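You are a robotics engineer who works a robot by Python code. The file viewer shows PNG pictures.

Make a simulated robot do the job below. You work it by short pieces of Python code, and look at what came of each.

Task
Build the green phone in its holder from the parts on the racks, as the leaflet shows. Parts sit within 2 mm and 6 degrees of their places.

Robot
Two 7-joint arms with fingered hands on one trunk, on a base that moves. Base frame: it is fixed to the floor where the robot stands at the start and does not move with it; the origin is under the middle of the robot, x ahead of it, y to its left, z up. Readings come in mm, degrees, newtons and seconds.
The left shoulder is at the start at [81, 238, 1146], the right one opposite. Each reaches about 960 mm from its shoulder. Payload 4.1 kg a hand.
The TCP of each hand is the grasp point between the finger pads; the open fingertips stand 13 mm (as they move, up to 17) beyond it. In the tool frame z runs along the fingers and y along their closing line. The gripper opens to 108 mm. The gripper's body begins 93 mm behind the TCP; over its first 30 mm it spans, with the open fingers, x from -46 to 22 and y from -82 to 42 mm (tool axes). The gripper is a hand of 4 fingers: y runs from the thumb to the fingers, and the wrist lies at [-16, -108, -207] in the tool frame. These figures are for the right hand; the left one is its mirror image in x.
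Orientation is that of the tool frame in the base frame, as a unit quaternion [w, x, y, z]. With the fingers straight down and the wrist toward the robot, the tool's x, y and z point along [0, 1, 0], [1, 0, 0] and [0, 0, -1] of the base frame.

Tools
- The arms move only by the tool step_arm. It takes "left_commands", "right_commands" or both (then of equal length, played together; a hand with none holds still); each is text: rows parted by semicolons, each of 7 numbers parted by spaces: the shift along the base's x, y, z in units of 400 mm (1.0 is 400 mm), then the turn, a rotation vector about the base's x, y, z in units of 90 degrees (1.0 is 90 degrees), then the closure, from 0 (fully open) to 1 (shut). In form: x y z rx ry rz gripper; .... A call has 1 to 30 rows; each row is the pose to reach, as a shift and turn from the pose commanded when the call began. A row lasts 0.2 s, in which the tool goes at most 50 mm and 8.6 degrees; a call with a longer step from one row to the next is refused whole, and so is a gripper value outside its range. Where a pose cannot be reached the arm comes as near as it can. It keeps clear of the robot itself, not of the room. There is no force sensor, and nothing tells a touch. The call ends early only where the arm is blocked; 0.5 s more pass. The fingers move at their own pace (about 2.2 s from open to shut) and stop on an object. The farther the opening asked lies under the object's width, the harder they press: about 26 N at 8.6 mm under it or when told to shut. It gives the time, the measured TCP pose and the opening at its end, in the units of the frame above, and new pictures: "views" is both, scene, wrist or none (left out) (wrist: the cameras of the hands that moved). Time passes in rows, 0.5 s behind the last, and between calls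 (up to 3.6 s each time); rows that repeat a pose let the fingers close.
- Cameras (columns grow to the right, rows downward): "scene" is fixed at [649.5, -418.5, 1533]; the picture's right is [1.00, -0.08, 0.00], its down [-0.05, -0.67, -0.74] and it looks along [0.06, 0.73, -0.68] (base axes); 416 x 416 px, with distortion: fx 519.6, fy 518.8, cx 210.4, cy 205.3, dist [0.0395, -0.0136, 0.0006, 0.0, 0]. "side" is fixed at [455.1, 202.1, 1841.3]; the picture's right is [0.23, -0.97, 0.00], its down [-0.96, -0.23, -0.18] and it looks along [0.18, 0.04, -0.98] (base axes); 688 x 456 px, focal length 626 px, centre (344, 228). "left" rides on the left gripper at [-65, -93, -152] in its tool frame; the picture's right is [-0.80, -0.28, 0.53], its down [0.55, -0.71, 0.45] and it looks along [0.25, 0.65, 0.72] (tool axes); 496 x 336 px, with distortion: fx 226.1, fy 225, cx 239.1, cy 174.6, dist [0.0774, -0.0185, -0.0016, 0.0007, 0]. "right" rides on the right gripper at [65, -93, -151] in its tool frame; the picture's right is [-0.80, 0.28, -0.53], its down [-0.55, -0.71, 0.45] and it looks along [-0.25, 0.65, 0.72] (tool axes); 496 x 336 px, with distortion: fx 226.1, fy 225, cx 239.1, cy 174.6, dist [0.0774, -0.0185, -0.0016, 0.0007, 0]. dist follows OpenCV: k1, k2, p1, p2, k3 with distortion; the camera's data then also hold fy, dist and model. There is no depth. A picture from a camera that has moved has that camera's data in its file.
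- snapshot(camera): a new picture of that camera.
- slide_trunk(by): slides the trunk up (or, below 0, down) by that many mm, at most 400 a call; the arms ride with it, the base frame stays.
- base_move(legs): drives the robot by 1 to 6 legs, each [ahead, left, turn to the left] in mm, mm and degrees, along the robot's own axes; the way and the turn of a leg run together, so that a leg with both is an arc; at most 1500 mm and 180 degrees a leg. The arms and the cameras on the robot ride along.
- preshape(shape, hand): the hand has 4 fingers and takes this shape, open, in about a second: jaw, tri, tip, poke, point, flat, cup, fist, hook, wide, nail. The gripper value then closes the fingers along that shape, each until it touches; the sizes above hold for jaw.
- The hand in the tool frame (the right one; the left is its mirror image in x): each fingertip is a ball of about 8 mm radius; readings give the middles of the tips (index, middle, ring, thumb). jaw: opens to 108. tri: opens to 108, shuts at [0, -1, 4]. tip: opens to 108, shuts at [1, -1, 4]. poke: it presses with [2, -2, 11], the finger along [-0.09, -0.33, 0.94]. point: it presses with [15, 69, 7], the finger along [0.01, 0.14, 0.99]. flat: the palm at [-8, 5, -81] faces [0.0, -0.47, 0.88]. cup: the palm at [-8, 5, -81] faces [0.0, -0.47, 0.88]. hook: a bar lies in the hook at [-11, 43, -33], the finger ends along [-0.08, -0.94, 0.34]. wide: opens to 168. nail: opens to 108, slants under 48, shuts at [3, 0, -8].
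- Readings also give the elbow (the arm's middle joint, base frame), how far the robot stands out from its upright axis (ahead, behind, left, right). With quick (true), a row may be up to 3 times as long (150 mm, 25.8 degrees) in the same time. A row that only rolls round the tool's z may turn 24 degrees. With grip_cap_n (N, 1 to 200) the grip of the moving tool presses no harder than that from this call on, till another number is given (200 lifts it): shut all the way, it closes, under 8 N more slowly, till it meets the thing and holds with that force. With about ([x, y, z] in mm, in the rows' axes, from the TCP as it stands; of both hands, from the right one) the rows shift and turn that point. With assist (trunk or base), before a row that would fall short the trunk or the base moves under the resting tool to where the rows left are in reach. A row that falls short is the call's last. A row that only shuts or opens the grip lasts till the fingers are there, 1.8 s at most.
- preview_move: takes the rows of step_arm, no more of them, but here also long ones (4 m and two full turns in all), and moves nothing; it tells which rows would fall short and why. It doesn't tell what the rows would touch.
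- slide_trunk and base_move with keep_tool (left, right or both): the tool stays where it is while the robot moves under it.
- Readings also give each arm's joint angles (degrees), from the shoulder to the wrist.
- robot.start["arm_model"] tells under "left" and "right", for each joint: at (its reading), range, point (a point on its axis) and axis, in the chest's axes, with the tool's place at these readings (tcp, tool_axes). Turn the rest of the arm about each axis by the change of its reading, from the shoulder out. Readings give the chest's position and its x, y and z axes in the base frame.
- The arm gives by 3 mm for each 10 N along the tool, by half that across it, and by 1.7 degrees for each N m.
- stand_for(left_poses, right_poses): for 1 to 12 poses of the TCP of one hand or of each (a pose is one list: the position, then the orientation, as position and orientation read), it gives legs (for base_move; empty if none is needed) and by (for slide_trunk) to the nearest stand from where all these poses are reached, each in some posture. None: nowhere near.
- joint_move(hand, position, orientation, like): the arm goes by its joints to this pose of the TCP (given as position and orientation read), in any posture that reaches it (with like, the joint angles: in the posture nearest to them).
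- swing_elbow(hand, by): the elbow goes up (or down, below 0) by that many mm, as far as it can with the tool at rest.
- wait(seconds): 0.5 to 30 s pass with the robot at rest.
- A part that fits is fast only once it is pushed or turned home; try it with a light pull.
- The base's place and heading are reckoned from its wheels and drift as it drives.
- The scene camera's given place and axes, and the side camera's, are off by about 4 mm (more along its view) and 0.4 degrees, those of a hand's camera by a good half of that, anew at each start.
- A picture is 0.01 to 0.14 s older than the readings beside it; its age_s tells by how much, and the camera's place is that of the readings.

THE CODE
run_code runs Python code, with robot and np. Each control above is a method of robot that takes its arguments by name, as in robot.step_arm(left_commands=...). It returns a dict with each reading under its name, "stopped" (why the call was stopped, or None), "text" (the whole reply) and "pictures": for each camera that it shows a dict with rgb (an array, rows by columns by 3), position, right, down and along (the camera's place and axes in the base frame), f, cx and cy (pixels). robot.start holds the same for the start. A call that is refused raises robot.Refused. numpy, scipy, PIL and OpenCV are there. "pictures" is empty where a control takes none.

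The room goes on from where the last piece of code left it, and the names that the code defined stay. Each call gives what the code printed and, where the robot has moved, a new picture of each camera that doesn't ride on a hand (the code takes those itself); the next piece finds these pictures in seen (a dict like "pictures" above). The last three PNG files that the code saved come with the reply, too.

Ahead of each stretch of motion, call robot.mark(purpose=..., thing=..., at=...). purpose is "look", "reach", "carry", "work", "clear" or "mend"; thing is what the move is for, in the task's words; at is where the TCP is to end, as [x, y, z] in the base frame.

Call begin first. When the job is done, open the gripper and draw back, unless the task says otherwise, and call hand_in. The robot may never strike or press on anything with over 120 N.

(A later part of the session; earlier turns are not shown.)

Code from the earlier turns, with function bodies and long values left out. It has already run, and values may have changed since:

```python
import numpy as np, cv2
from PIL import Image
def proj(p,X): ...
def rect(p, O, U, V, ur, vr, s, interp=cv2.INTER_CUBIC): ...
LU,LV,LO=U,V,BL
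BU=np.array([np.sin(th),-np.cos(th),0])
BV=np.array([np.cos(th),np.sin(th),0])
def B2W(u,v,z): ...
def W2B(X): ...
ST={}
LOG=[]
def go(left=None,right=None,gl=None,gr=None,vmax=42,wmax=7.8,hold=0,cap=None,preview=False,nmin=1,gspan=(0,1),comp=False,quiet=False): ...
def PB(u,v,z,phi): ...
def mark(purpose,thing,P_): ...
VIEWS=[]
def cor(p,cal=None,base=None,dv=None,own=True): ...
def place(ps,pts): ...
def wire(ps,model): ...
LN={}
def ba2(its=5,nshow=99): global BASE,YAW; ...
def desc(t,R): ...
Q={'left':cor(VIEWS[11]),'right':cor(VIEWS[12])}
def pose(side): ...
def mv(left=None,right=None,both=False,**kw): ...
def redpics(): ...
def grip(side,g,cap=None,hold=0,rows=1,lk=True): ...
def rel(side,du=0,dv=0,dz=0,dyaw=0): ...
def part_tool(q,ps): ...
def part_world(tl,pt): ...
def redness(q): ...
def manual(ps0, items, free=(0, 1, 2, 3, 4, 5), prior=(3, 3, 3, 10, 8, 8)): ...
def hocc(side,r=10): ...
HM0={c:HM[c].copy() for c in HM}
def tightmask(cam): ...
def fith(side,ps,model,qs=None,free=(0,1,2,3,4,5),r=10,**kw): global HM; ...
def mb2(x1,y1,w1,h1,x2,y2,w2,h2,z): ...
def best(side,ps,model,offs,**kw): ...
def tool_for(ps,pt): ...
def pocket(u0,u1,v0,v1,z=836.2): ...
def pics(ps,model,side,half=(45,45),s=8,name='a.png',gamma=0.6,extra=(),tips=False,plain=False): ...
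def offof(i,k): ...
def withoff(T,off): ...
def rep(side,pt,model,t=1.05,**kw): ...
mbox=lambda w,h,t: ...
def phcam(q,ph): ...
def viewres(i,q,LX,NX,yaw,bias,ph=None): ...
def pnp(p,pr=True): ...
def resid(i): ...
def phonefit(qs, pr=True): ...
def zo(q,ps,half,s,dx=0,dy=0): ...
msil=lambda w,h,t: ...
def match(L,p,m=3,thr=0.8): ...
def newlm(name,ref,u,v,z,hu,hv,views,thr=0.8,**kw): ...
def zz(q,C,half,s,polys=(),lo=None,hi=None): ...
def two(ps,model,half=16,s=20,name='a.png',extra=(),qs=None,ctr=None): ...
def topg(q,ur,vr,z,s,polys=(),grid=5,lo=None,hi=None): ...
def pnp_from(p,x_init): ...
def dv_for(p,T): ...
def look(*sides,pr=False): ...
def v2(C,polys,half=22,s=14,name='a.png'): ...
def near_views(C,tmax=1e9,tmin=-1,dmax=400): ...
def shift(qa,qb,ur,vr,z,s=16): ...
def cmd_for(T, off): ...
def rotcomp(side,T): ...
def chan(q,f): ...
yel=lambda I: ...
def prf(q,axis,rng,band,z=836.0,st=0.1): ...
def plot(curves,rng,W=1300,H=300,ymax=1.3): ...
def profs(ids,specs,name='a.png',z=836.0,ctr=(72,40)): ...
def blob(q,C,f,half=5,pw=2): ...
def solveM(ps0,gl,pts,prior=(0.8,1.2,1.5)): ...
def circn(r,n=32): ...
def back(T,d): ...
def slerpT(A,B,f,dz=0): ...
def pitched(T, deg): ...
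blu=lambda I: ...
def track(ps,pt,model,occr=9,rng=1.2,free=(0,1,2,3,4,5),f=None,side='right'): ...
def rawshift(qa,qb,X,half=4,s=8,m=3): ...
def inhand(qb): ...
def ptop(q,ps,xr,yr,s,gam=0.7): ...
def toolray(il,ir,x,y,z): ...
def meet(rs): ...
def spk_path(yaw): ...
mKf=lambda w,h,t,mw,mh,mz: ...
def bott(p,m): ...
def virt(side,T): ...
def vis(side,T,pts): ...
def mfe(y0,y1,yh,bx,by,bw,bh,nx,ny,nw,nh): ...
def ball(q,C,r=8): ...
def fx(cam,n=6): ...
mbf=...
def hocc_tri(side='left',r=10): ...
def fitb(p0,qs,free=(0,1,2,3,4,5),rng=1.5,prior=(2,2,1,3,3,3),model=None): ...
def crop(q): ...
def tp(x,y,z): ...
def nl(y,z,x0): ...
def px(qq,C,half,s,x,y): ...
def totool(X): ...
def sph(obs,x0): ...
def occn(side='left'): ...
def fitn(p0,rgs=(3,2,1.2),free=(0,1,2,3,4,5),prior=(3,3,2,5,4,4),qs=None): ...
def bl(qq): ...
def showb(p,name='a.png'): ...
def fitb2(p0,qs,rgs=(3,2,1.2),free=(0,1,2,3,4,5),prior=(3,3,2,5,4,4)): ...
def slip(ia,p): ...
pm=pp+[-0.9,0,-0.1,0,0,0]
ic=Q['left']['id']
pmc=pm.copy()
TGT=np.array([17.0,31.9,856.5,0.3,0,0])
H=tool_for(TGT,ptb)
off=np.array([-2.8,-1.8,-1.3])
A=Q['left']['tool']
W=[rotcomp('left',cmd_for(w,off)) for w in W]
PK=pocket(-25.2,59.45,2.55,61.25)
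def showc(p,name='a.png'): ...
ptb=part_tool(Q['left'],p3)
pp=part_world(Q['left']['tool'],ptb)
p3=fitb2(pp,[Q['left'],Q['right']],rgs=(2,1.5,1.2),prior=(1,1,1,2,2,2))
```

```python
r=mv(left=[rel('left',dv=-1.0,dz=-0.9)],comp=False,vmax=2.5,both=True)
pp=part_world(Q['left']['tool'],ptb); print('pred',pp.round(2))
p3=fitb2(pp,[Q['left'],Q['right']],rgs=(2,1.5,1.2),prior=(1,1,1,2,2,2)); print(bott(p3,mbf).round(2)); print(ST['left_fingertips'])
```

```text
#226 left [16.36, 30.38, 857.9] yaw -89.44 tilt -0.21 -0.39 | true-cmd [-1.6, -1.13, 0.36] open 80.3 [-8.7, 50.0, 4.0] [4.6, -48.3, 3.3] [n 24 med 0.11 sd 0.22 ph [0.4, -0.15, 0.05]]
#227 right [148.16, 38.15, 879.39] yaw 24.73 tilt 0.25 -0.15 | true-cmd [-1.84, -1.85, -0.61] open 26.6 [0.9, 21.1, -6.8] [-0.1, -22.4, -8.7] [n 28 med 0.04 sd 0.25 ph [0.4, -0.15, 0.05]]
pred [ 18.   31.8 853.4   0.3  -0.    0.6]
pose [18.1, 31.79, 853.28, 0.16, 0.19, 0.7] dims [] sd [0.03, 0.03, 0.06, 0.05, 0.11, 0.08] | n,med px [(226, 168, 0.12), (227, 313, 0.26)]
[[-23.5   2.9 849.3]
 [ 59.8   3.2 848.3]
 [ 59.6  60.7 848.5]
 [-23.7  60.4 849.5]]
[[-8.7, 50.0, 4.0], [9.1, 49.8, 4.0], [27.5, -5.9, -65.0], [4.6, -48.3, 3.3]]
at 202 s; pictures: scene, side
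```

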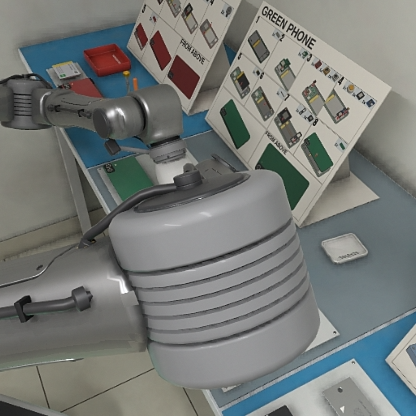

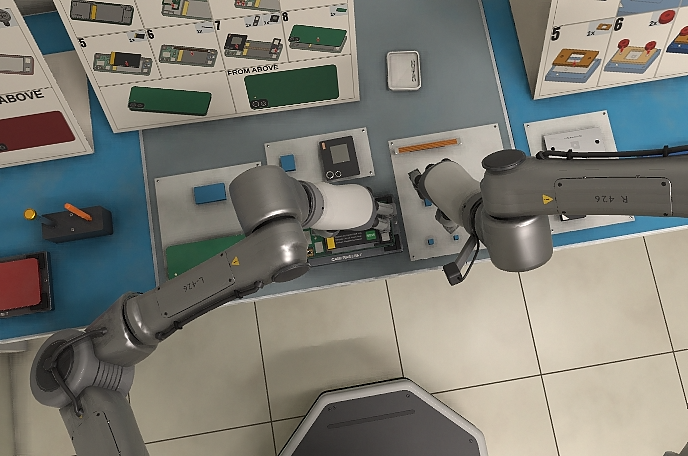

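```python
r=mv(left=[rel('left',du=-1.0)],comp=False,vmax=2.5,both=True)
pp=part_world(Q['left']['tool'],ptb); print('pred',pp.round(2))
p3=fitb2(pp,[Q['left'],Q['right']],rgs=(2,1.5,1.2),prior=(1,1,1,2,2,2)); print(bott(p3,mbf).round(2)); print(ST['left_fingertips'])
```

```text
#228 left [15.12, 30.33, 857.3] yaw -89.45 tilt -0.25 -0.47 | true-cmd [-1.85, -1.18, -0.24] open 80.3 [-8.7, 50.0, 4.0] [4.6, -48.3, 3.3] [n 24 med 0.08 sd 0.21 ph [0.4, -0.15, 0.05]]
#229 right [148.15, 38.15, 879.42] yaw 24.73 tilt 0.25 -0.16 | true-cmd [-1.85, -1.85, -0.58] open 26.6 [0.9, 21.1, -6.8] [-0.1, -22.4, -8.7] [n 28 med 0.04 sd 0.25 ph [0.4, -0.15, 0.05]]
pred [ 16.7  31.8 852.8   0.3  -0.1   0.5]
pose [16.75, 31.73, 852.81, 0.17, 0.05, 0.71] dims [] sd [0.03, 0.03, 0.06, 0.05, 0.11, 0.08] | n,med px [(228, 170, 0.12), (229, 324, 0.27)]
[[-24.9   2.9 848.9]
 [ 58.4   3.1 847.9]
 [ 58.2  60.6 847.9]
 [-25.   60.4 849. ]]
[[-8.7, 50.0, 4.0], [9.1, 49.8, 4.0], [27.5, -5.9, -65.0], [4.6, -48.3, 3.3]]
at 202 s; pictures: scene, side
```

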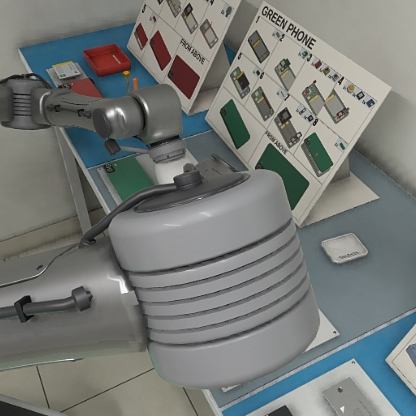

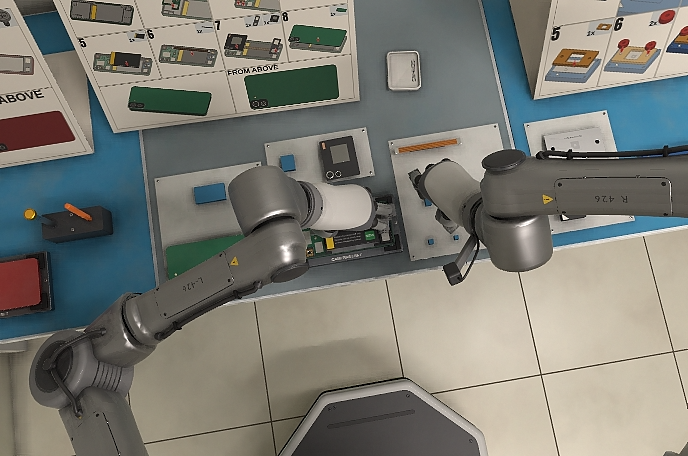

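```python
mark('clear','battery',PB(15,30,880,-90))
r=grip('left',0.17)
p4=fitb2(np.array([17,31.9,840.6,0.2,0,0]),[Q['left'],Q['right']],rgs=(4,3,2,1.5,1.2),prior=(2,2,2,2,3,3)); print(bott(p4,mbf).round(2)); print(ST['left_fingertips'])
showc(p4)
```

```text
#230 left [14.87, 30.34, 857.09] yaw -89.45 tilt -0.30 -0.53 | true-cmd [-2.09, -1.17, -0.45] open 88.5 [-9.1, 51.7, 4.6] [6.0, -53.7, 2.2] [n 28 med 0.08 sd 0.14 ph [0.4, -0.15, 0.05]]
#231 right [148.15, 38.15, 879.46] yaw 24.73 tilt 0.24 -0.16 | true-cmd [-1.85, -1.85, -0.54] open 26.6 [0.9, 21.1, -6.8] [-0.1, -22.4, -8.7] [n 29 med 0.04 sd 0.25 ph [0.4, -0.67, -0.22]]
pose [16.75, 31.66, 840.49, -0.18, 0.15, -0.09] dims [] sd [0.03, 0.03, 0.07, 0.05, 0.12, 0.09] | n,med px [(230, 198, 0.24), (231, 368, 0.26)]
[[-25.    3.1 836. ]
 [ 58.3   2.8 836.1]
 [ 58.5  60.3 836.2]
 [-24.8  60.6 836.1]]
[[-9.1, 51.7, 4.6], [9.2, 51.6, 3.9], [26.3, -9.0, -60.6], [6.0, -53.7, 2.2]]
at 204 s; pictures: scene, side, a.png
```

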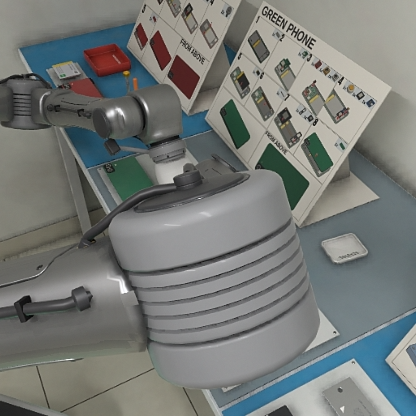

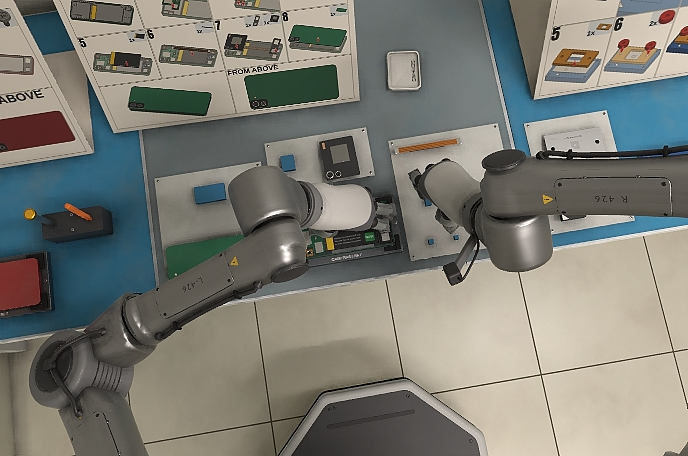

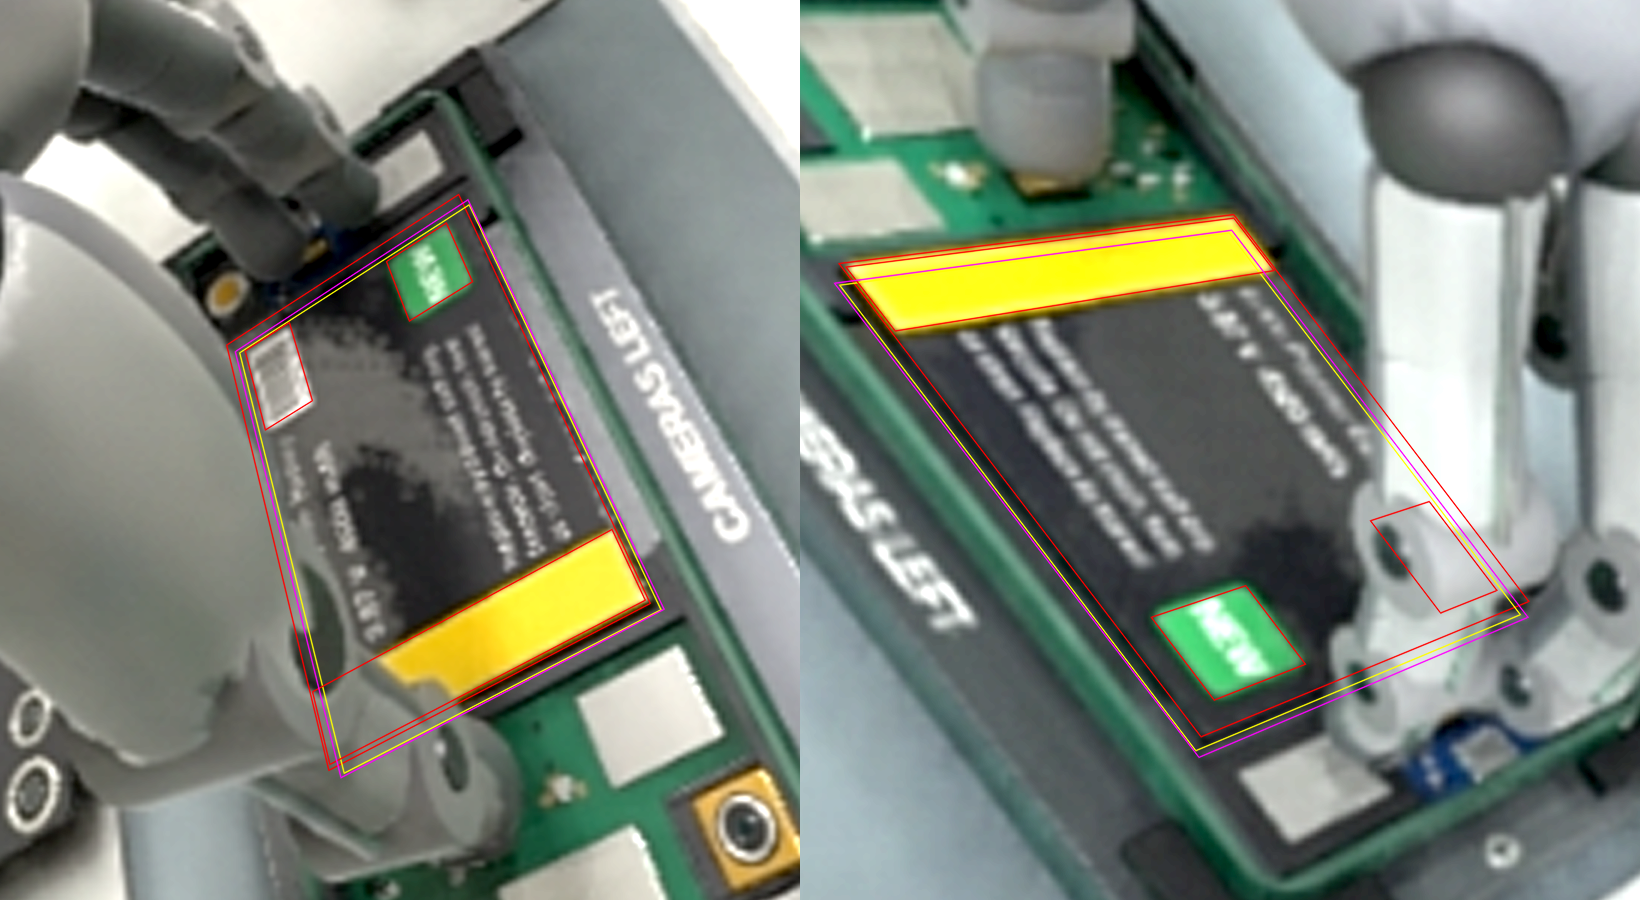

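```python
def lf(q,ur,vr,s):
    im=rect(q,LO,LU,LV,ur,vr,s).astype(float); lo,hi=np.percentile(im[im>0],0.3),np.percentile(im,99)
    return (255*np.clip((im-lo)/(hi-lo),0,1)**0.7).astype(np.uint8)
c6=LO+LU*160+LV*125; c7=LO+LU*258+LV*128
for nm,c in(('6',c6),('7',c7)):
    out=[]
    for i,p in enumerate(VIEWS):
        if p['cam'] not in('left','right'): continue
        q=cor(p); d=c-q['position']
        if d@q['along']<0.45*np.linalg.norm(d): continue
        uv=proj(q,c)[0]
        if 12<uv[0]<484 and 12<uv[1]<324 and HM0[p['cam']][int(uv[1]),int(uv[0])]==0:
            a=np.linalg.norm(proj(q,c+LU)[0]-uv); b=np.linalg.norm(proj(q,c+LV)[0]-uv); out.append((round(min(a,b),2),round(a*b,2),i))
    print(nm,sorted(out)[::-1][:16])
Image.fromarray(np.vstack([np.hstack([lf(cor(VIEWS[i]),(105,315),(80,180),6) for i in ids]) for ids in((197,),(205,))])).save('a.png')
```

```text
6 [(np.float64(0.93), np.float64(1.06), 211), (np.float64(0.76), np.float64(0.77), 205), (np.float64(0.76), np.float64(0.7), 197), (np.float64(0.76), np.float64(0.7), 195), (np.float64(0.75), np.float64(0.77), 207), (np.float64(0.75), np.float64(0.74), 209), (np.float64(0.74), np.float64(0.74), 203), (np.float64(0.73), np.float64(0.71), 201), (np.float64(0.73), np.float64(0.71), 199), (np.float64(0.64), np.float64(0.5), 7), (np.float64(0.5), np.float64(0.29), 6)]
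7 [(np.float64(0.8), np.float64(0.78), 64), (np.float64(0.79), np.float64(0.76), 72), (np.float64(0.78), np.float64(0.74), 62), (np.float64(0.67), np.float64(0.46), 1), (np.float64(0.58), np.float64(0.38), 7), (np.float64(0.55), np.float64(0.38), 6), (np.float64(0.42), np.float64(0.17), 4), (np.float64(0.4), np.float64(0.27), 171), (np.float64(0.4), np.float64(0.27), 170), (np.float64(0.4), np.float64(0.26), 168), (np.float64(0.38), np.float64(0.24), 173)]
at 204 s; pictures: a.png
```

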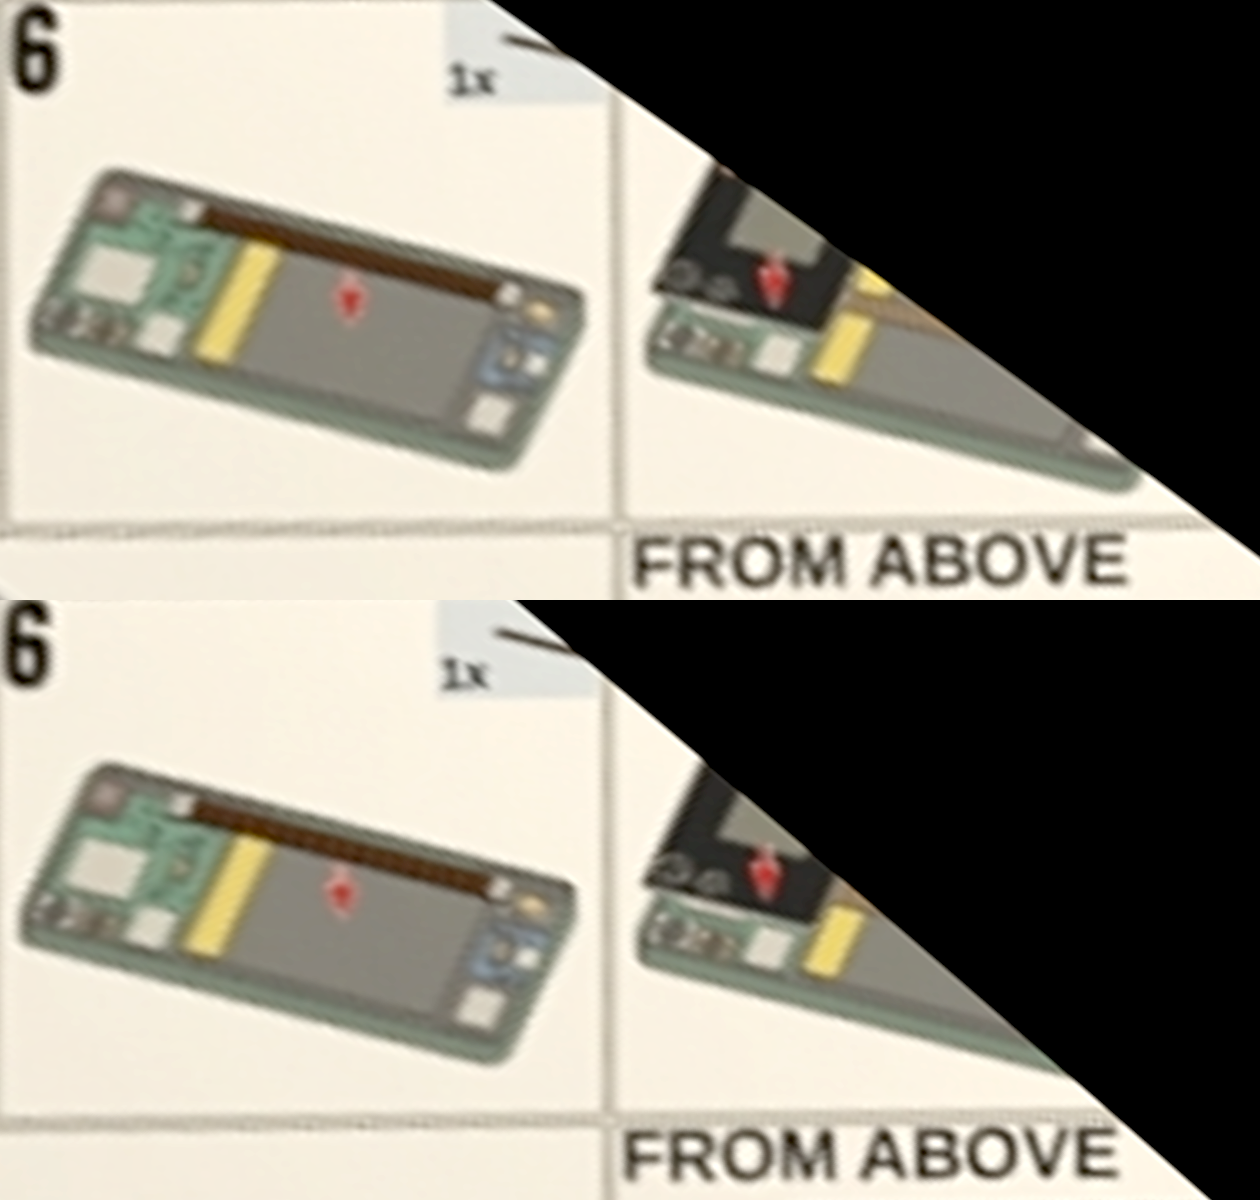

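```python
sd_=fx('side',12)
ims=[lf(cor(VIEWS[i]),(255,315),(100,178),8) for i in(64,72,62,1,7)]+[lf(sd_,(255,315),(100,178),8)]
Image.fromarray(np.vstack([np.hstack(ims[:3]),np.hstack(ims[3:])])).save('a.png')
nv=near_views(B2W(210,62,832),dmax=420); print(nv[:40])
nv2=near_views(B2W(171,154,832),dmax=420); print(nv2[:40])
```

```text
[(153, 76, [171.0, 53.0, 980.0]), (154, 78, [171.0, 53.0, 981.0]), (172, 75, [172.0, 55.0, 1000.0]), (180, 79, [171.0, 52.0, 1008.0]), (226, 134, [202.0, -100.0, 989.0]), (226, 135, [201.0, -100.0, 990.0]), (228, 133, [203.0, -102.0, 990.0]), (239, 136, [203.0, -97.0, 1010.0]), (350, 226, [-78.0, -36.0, 1006.0]), (351, 193, [-77.0, -38.0, 1007.0]), (351, 224, [-79.0, -35.0, 1006.0]), (351, 228, [-79.0, -36.0, 1005.0]), (351, 230, [-80.0, -36.0, 1005.0]), (354, 220, [-80.0, -36.0, 1010.0]), (354, 222, [-80.0, -36.0, 1010.0]), (385, 36, [-122.0, -16.0, 1011.0]), (385, 38, [-122.0, -16.0, 1011.0]), (386, 34, [-123.0, -16.0, 1012.0]), (386, 59, [-122.0, -41.0, 1000.0]), (387, 32, [-124.0, -16.0, 1010.0]), (387, 40, [-124.0, -16.0, 1012.0]), (388, 57, [-124.0, -37.0, 1002.0]), (391, 30, [-132.0, -18.0, 1006.0]), (393, 28, [-132.0, -17.0, 1009.0]), (393, 42, [-131.0, -36.0, 1000.0]), (393, 44, [-130.0, -37.0, 1001.0]), (395, 26, [-130.0, -16.0, 1017.0]), (395, 55, [-130.0, -38.0, 1007.0]), (396, 48, [-134.0, -37.0, 1001.0]), (399, 46, [-135.0, -36.0, 1008.0]), (401, 50, [-141.0, -36.0, 1000.0]), (401, 51, [-141.0, -36.0, 1000.0]), (407, 53, [-147.0, -37.0, 1000.0]), (413, 20, [-172.0, 106.0, 983.0]), (413, 22, [-172.0, 106.0, 984.0]), (416, 11, [-171.0, 104.0, 995.0]), (416, 15, [-171.0, 104.0, 995.0]), (416, 17, [-171.0, 104.0, 995.0]), (416, 24, [-173.0, 107.0, 989.0]), (417, 13, [-171.0, 103.0, 995.0])]
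[(179, 76, [171.0, 53.0, 980.0]), (180, 78, [171.0, 53.0, 981.0]), (195, 75, [172.0, 55.0, 1000.0]), (203, 79, [171.0, 52.0, 1008.0]), (301, 134, [202.0, -100.0, 989.0]), (301, 135, [201.0, -100.0, 990.0]), (302, 133, [203.0, -102.0, 990.0]), (305, 106, [121.0, -102.0, 989.0]), (306, 104, [120.0, -103.0, 990.0]), (310, 136, [203.0, -97.0, 1010.0]), (315, 107, [122.0, -101.0, 1011.0]), (378, 20, [-172.0, 106.0, 983.0]), (378, 22, [-172.0, 106.0, 984.0]), (381, 24, [-173.0, 107.0, 989.0]), (382, 11, [-171.0, 104.0, 995.0]), (382, 13, [-171.0, 103.0, 995.0]), (382, 15, [-171.0, 104.0, 995.0]), (382, 17, [-171.0, 104.0, 995.0]), (393, 9, [-172.0, 106.0, 1017.0])]
at 204 s; pictures: a.png
```

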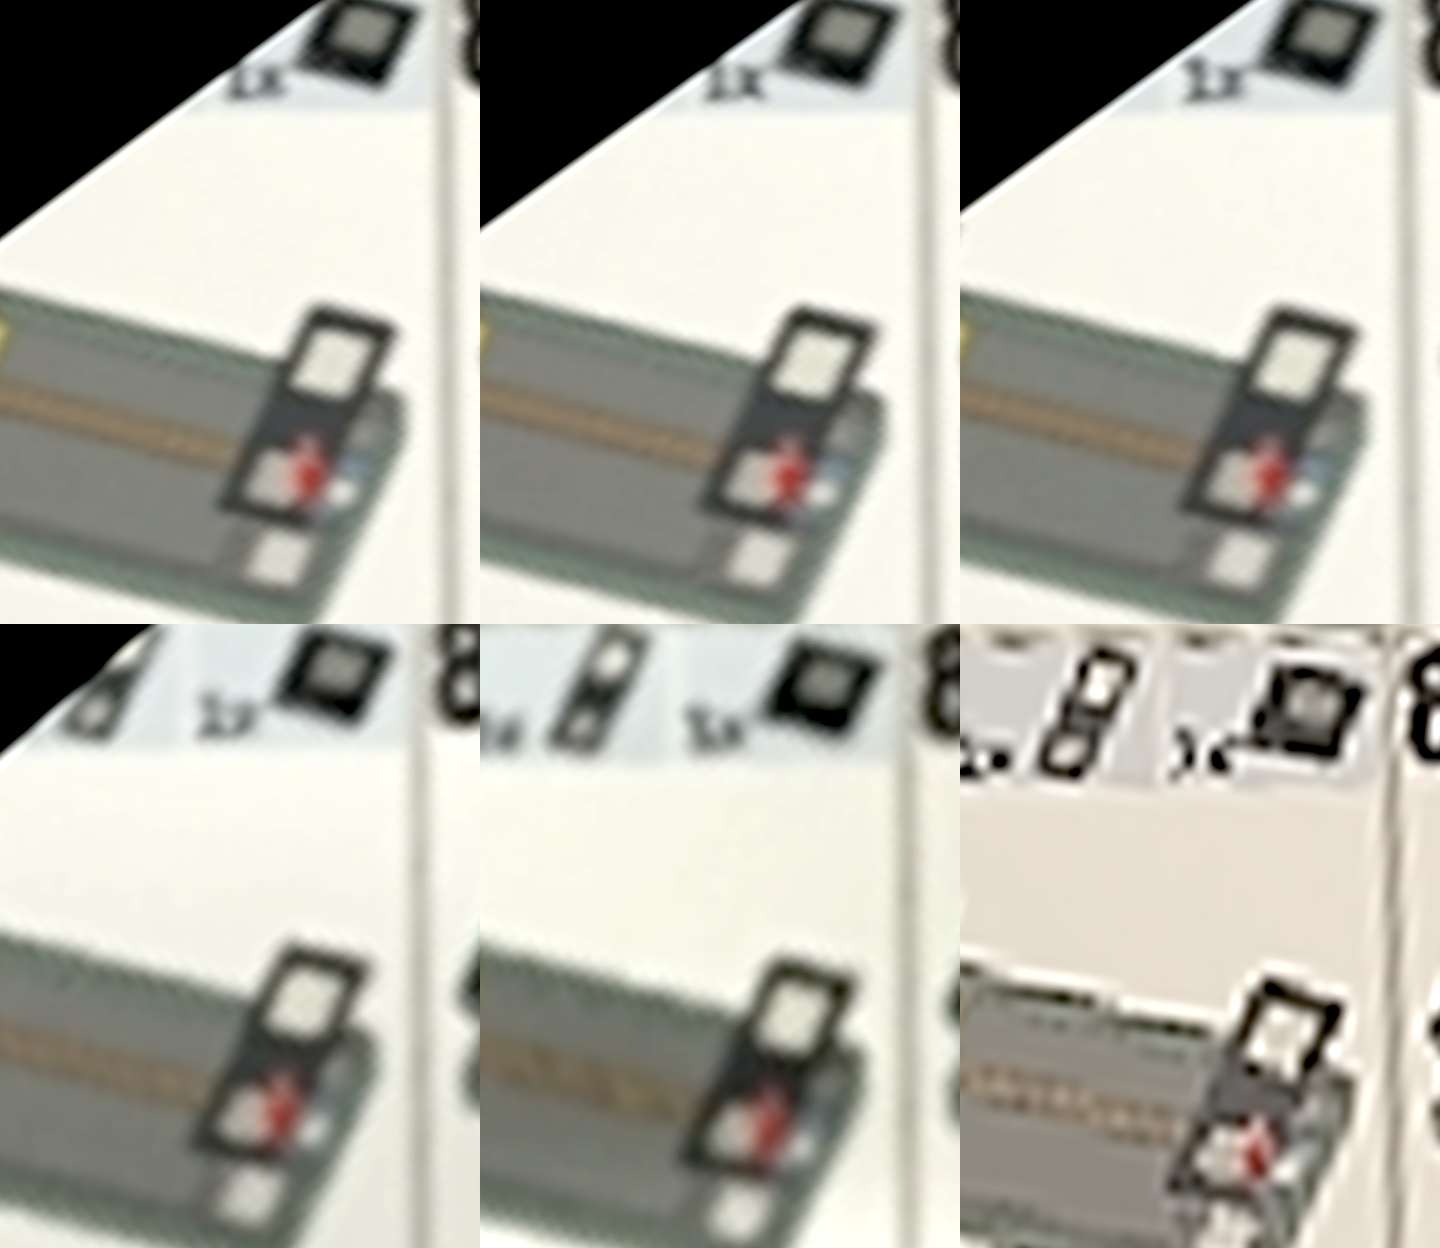

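```python
ids=(76,79,134,136,106,193)
ims=[topg(cor(VIEWS[i]),(188,234),(20,104),832,5,grid=10) for i in ids]
Image.fromarray(np.hstack(ims)).save('a.png')
ims=[topg(cor(VIEWS[i]),(105,240),(140,170),832,10,grid=10) for i in (76,79,134,106)]
Image.fromarray(np.vstack(ims)).save('b.png')
q=cor(VIEWS[76]); Image.fromarray(np.vstack([zz(q,B2W(171,154,830),(80,55),8),zz(cor(VIEWS[134]),B2W(210,62,830),(40,27.5),16)])).save('c.png')
```

```text
at 204 s; pictures: a.png, b.png, c.png
```

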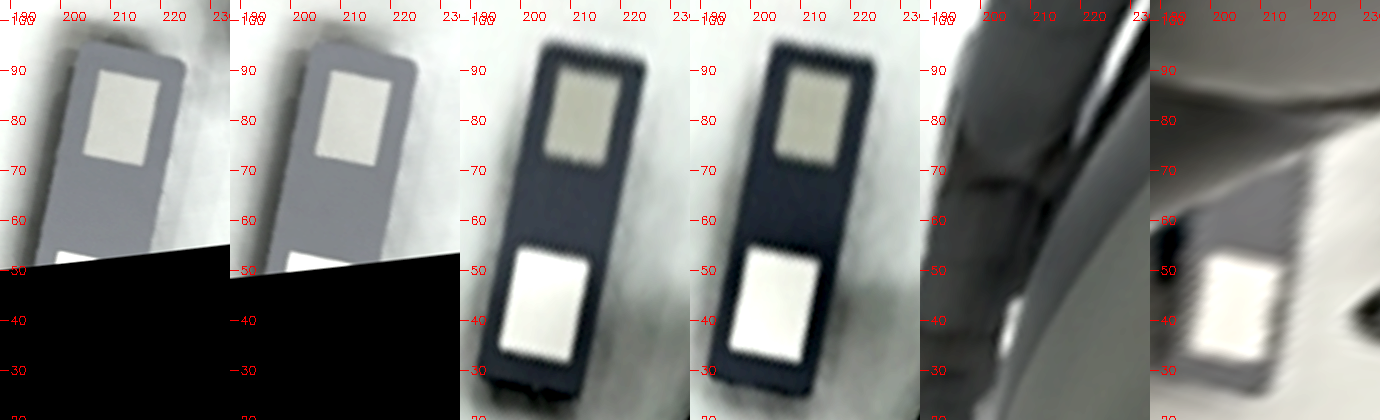

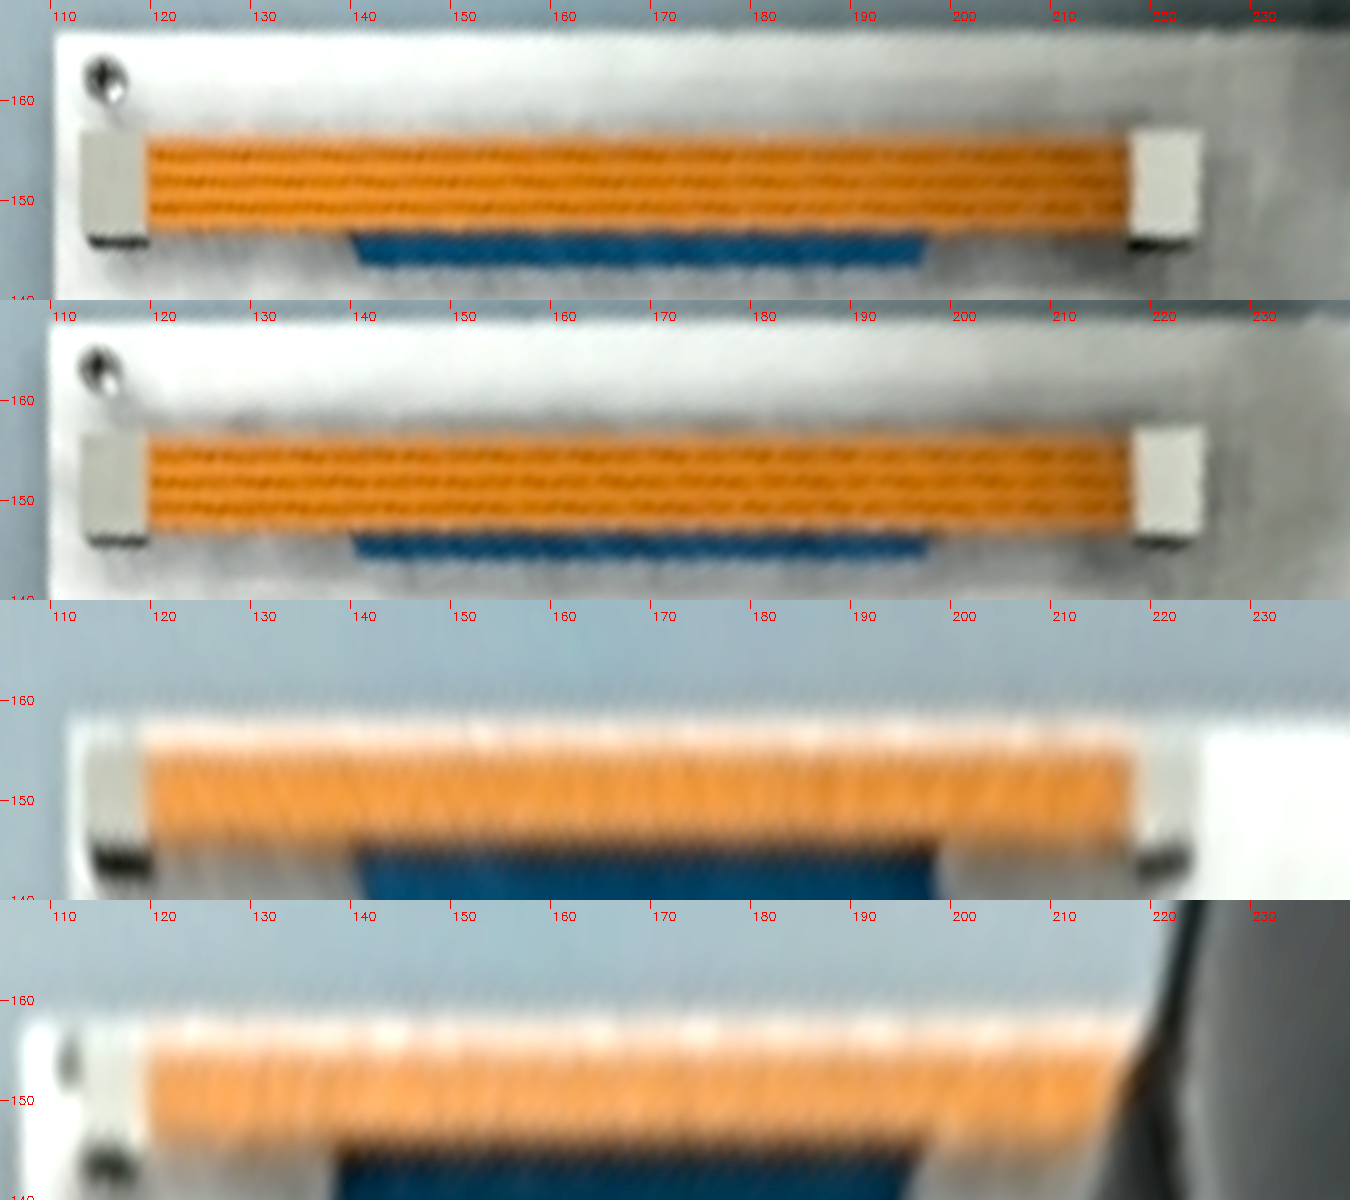

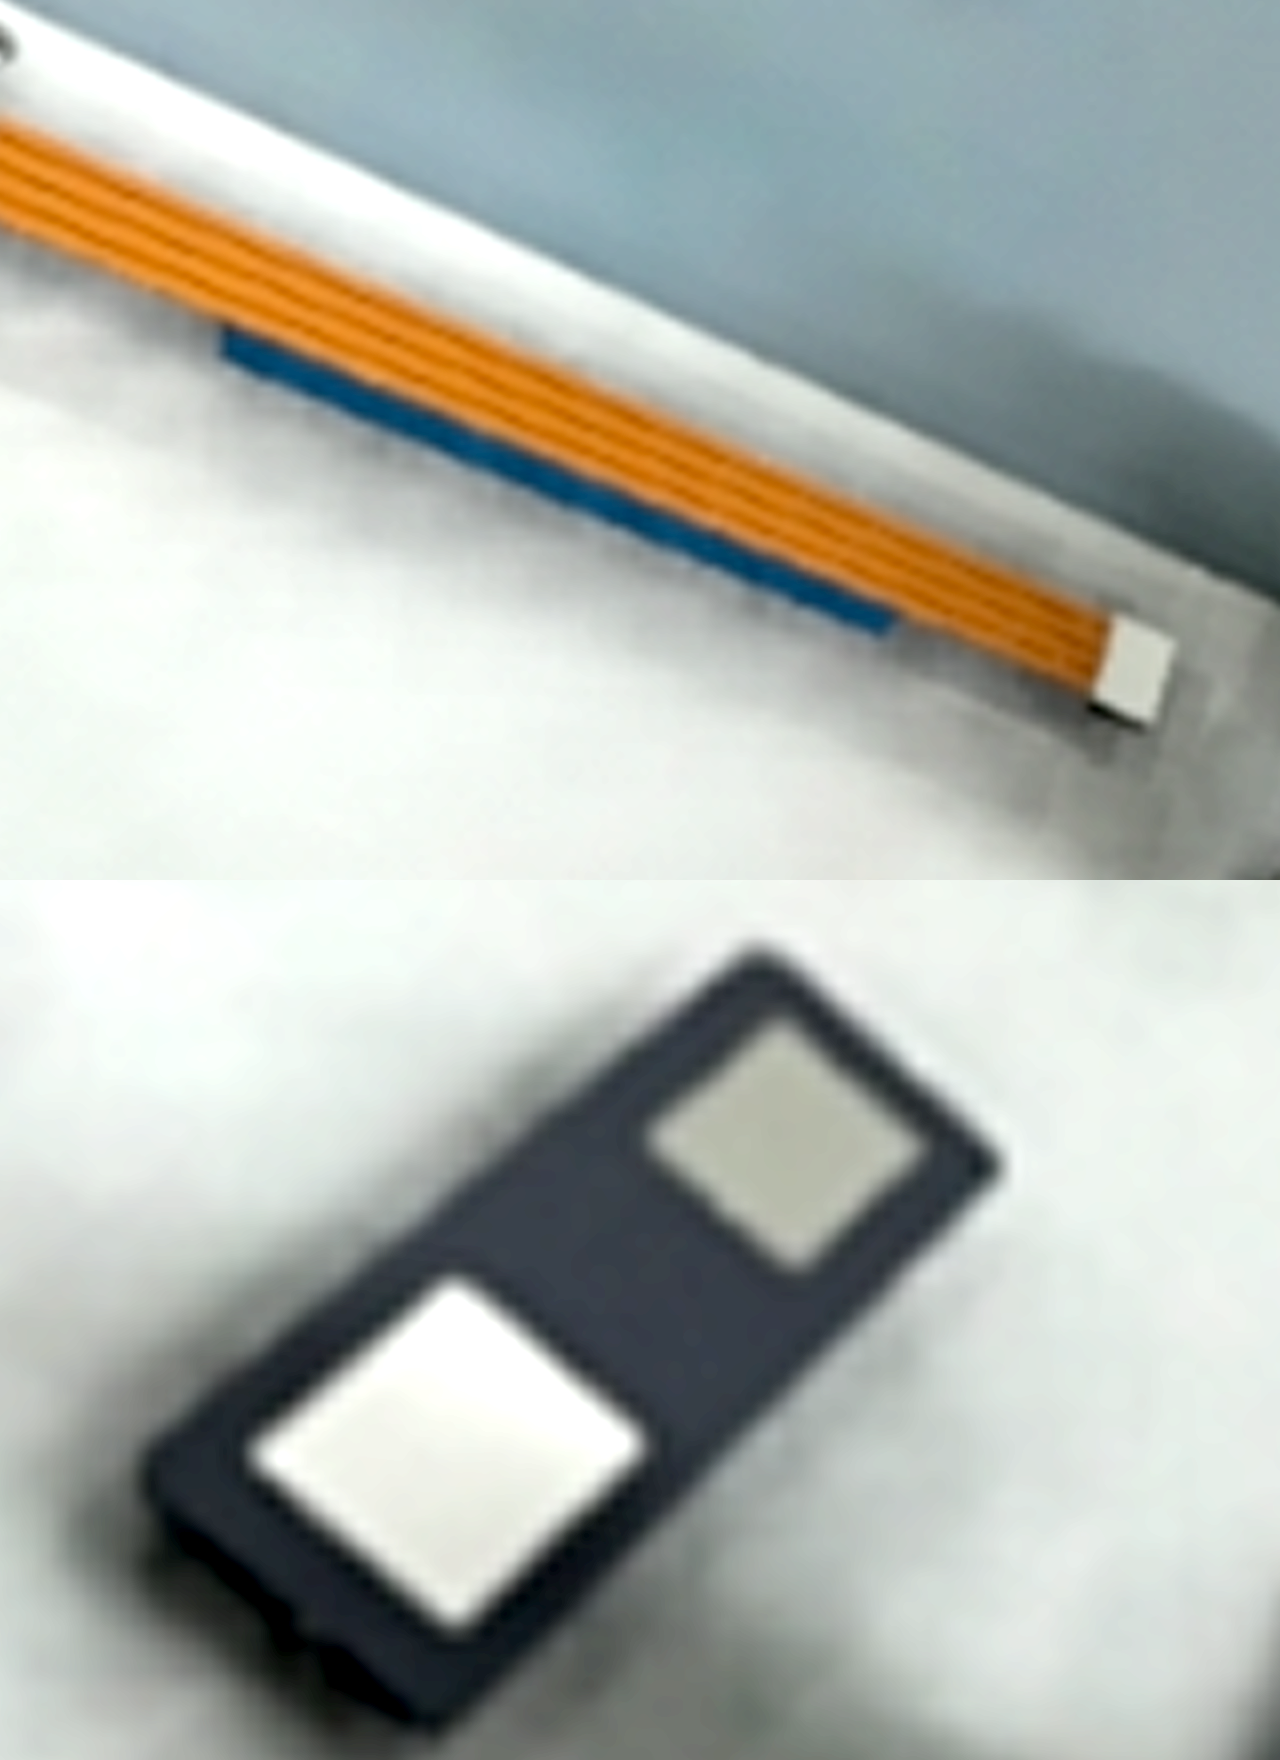

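```python
pts=[(-40,33,840),(-40,43,840),(-20,38,840),(16,38,840),(69,38,840),(22,159,832),(-6,125,832),(50,125,832),(50,193,832)]
for h in[(22,159,868,-90),(0,159,875,-90),(-10,159,880,-90),(-20,155,880,-90),(-30,150,880,-90)]:
    print(h,vis('left',PB(*h),pts))
pts=[(113,153,831),(140,153,831),(169,153,831),(200,153,831),(225,153,831)]
for h in[(169,153,845,0),(175,150,860,0),(185,150,870,0)]:
    print(h,vis('right',PB(*h),pts))
for k,(st,cm,gr) in enumerate(LOG):
    if 105<st['clock']<147: print(k,st['clock'],st['right_opening'],st['right_fingertips'][0],st['right_fingertips'][3],round(gr['right'],2),W2B(cm['right'][0]).round(1))
```

```text
(22, 159, 868, -90) ([-72.0, 93.0, 1016.0], [[478, 215], [459, 224], [437, 193], [393, 155], [349, 117], [259, 230], [306, 240], [278, 188], None])
(0, 159, 875, -90) ([-94.0, 93.0, 1023.0], [[442, 191], [425, 199], [409, 173], [374, 142], [337, 109], [255, 213], [296, 220], [272, 175], None])
(-10, 159, 880, -90) ([-104.0, 93.0, 1028.0], [[428, 182], [413, 190], [398, 167], [367, 138], [332, 107], [254, 207], [293, 212], [271, 171], None])
(-20, 155, 880, -90) ([-114.0, 89.0, 1028.0], [[410, 175], [396, 183], [383, 161], [355, 134], [324, 104], [248, 202], [285, 206], [265, 167], None])
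(-30, 150, 880, -90) ([-124.0, 84.0, 1028.0], [[393, 170], [380, 177], [369, 156], [343, 131], [315, 103], None, [277, 201], [258, 163], None])
(169, 153, 845, 0) ([104.0, 60.0, 998.0], [[170, 194], [198, 211], None, None, None])
(175, 150, 860, 0) ([110.0, 57.0, 1013.0], [[160, 194], [187, 210], [214, 226], None, None])
(185, 150, 870, 0) ([120.0, 57.0, 1023.0], [[146, 193], [173, 208], [201, 224], None, None])
57 107.2 20.5 [2.1, 18.5, -6.8] [0.1, -19.6, -9.7] 0.8 [274.8  -8.4 837. ]
58 107.6 20.5 [2.1, 18.5, -6.8] [0.1, -19.6, -9.7] 0.8 [274.1  -6.4 836.5]
59 110.6 1.1 [3.1, 9.6, -7.1] [1.5, -10.6, -8.3] 1.0 [274.1  -6.4 858.5]
60 113.0 1.0 [3.1, 9.6, -7.1] [1.5, -10.6, -8.3] 1.0 [ 75.7  58.2 851.3]
61 114.0 1.0 [3.1, 9.6, -7.1] [1.5, -10.6, -8.3] 1.0 [ 74.4  58.4 847.5]
62 114.9 1.2 [3.1, 9.6, -7.1] [1.5, -10.6, -8.3] 1.0 [ 73.8  57.5 846.5]
63 118.5 29.4 [1.0, 21.8, -7.2] [-0.4, -23.6, -8.8] 0.73 [137.7  52.  836.1]
64 119.6 29.4 [1.0, 21.8, -7.2] [-0.4, -23.6, -8.8] 0.73 [140.9  52.6 830.9]
65 123.1 30.5 [0.9, 23.9, -7.5] [-0.2, -23.8, -8.3] 0.7 [140.3  47.2 832.3]
66 124.2 31.4 [0.9, 23.9, -7.5] [-0.2, -23.8, -8.3] 0.7 [139.   41.9 825.2]
67 126.7 18.6 [2.7, 17.0, -7.3] [1.0, -18.5, -8.7] 1.0 [139.   41.9 851.2]
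68 128.6 18.6 [2.7, 17.0, -7.3] [1.0, -18.5, -8.7] 1.0 [ 74.3  37.3 849.4]
69 129.5 18.6 [2.7, 17.0, -7.3] [1.0, -18.5, -8.7] 1.0 [ 74.6  37.3 845.6]
70 130.4 18.6 [2.7, 17.0, -7.3] [1.0, -18.5, -8.7] 1.0 [ 74.8  37.8 843.7]
71 135.4 26.5 [1.5, 21.0, -7.3] [0.6, -22.0, -8.6] 0.76 [254.4  26.8 833.2]
72 136.8 27.0 [1.0, 21.1, -7.2] [-0.5, -21.8, -9.1] 0.76 [253.3  24.4 826.1]
73 139.0 17.4 [1.9, 15.7, -7.6] [0.7, -18.0, -8.9] 1.0 [253.3  24.4 852.1]
74 142.0 17.3 [2.1, 16.2, -6.3] [0.7, -18.0, -8.9] 1.0 [ 75.4  12.3 851. ]
75 142.8 17.3 [2.1, 16.2, -6.3] [1.1, -16.6, -8.7] 1.0 [ 74.7  12.9 846.4]
76 143.5 17.4 [2.2, 15.4, -7.4] [1.0, -18.2, -9.0] 1.0 [ 72.7  12.6 847.2]
77 144.2 17.5 [2.2, 15.4, -7.4] [1.0, -18.2, -9.0] 1.0 [ 72.2  11.9 847.2]
at 204 s; pictures: none, as the robot has not moved
```

```python
HL=PB(14,159,872,-90); HR=PB(169,152.7,845,0)
WL=[rel('left',dz=14),rel('left',dv=20,dz=24),rotcomp('left',cmd_for(HL,np.array([-2.5,-1.5,-0.5])))]
offR=np.array([-2.2,-2,-0.7])
WR=[rotcomp('right',cmd_for(w,offR)) for w in((HR[0]-8*BV+[0,0,18],HR[1]),(HR[0]+[0,0,7],HR[1]),HR)]
go(left=WL,right=WR,gl=0.35,gr=0.8,preview=True)
mark('reach','flex cable',PB(169,152.7,834,0))
r=mv(left=WL,right=WR,gl=0.35,gr=0.8,comp=False,vmax=30,gspan=(0.3,1))
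Image.fromarray(np.vstack([Q['left']['rgb'],Q['right']['rgb']])).resize((992,1344),Image.BICUBIC).save('b.png')
sd_=fx('side',8)
Image.fromarray(np.vstack([topg(Q['right'],(105,240),(138,168),831.3,10,grid=10),topg(Q['left'],(105,240),(138,168),831.3,10,grid=10),topg(cor(VIEWS[76]),(105,240),(138,168),831.3,10,grid=10)])).save('a.png')
```

```text
7 rows every row is in reach
left fingertips at the last pose, as now bent (base frame): [[763.0, 237.0, 868.0], [780.0, 245.0, 868.0], [773.0, 307.0, 932.0], [736.0, 340.0, 870.0]]
right fingertips at the last pose, as now bent (base frame): [[826.0, 154.0, 852.0], [807.0, 135.0, 898.0], [811.0, 117.0, 906.0], [787.0, 136.0, 855.0]]
#232 left [13.62, 157.91, 872.73] yaw -89.57 tilt 0.05 -0.12 | true-cmd [-2.88, -2.59, 0.23] open 71.1 [-8.6, 44.0, 4.9] [3.4, -42.6, 3.4] [n 38 med 0.06 sd 0.25 ph [0.4, -0.15, 0.05]]
#233 right [167.02, 152.57, 843.23] yaw 0.02 tilt -0.45 -0.06 | true-cmd [-4.18, -2.13, -2.47] open 22.0 [1.9, 19.1, -8.4] [-0.1, -18.6, -9.0] [n 18 med 0.07 sd 0.26 ph [0.4, -0.15, 0.05]]
at 206 s; pictures: scene, side, b.png, a.png
```

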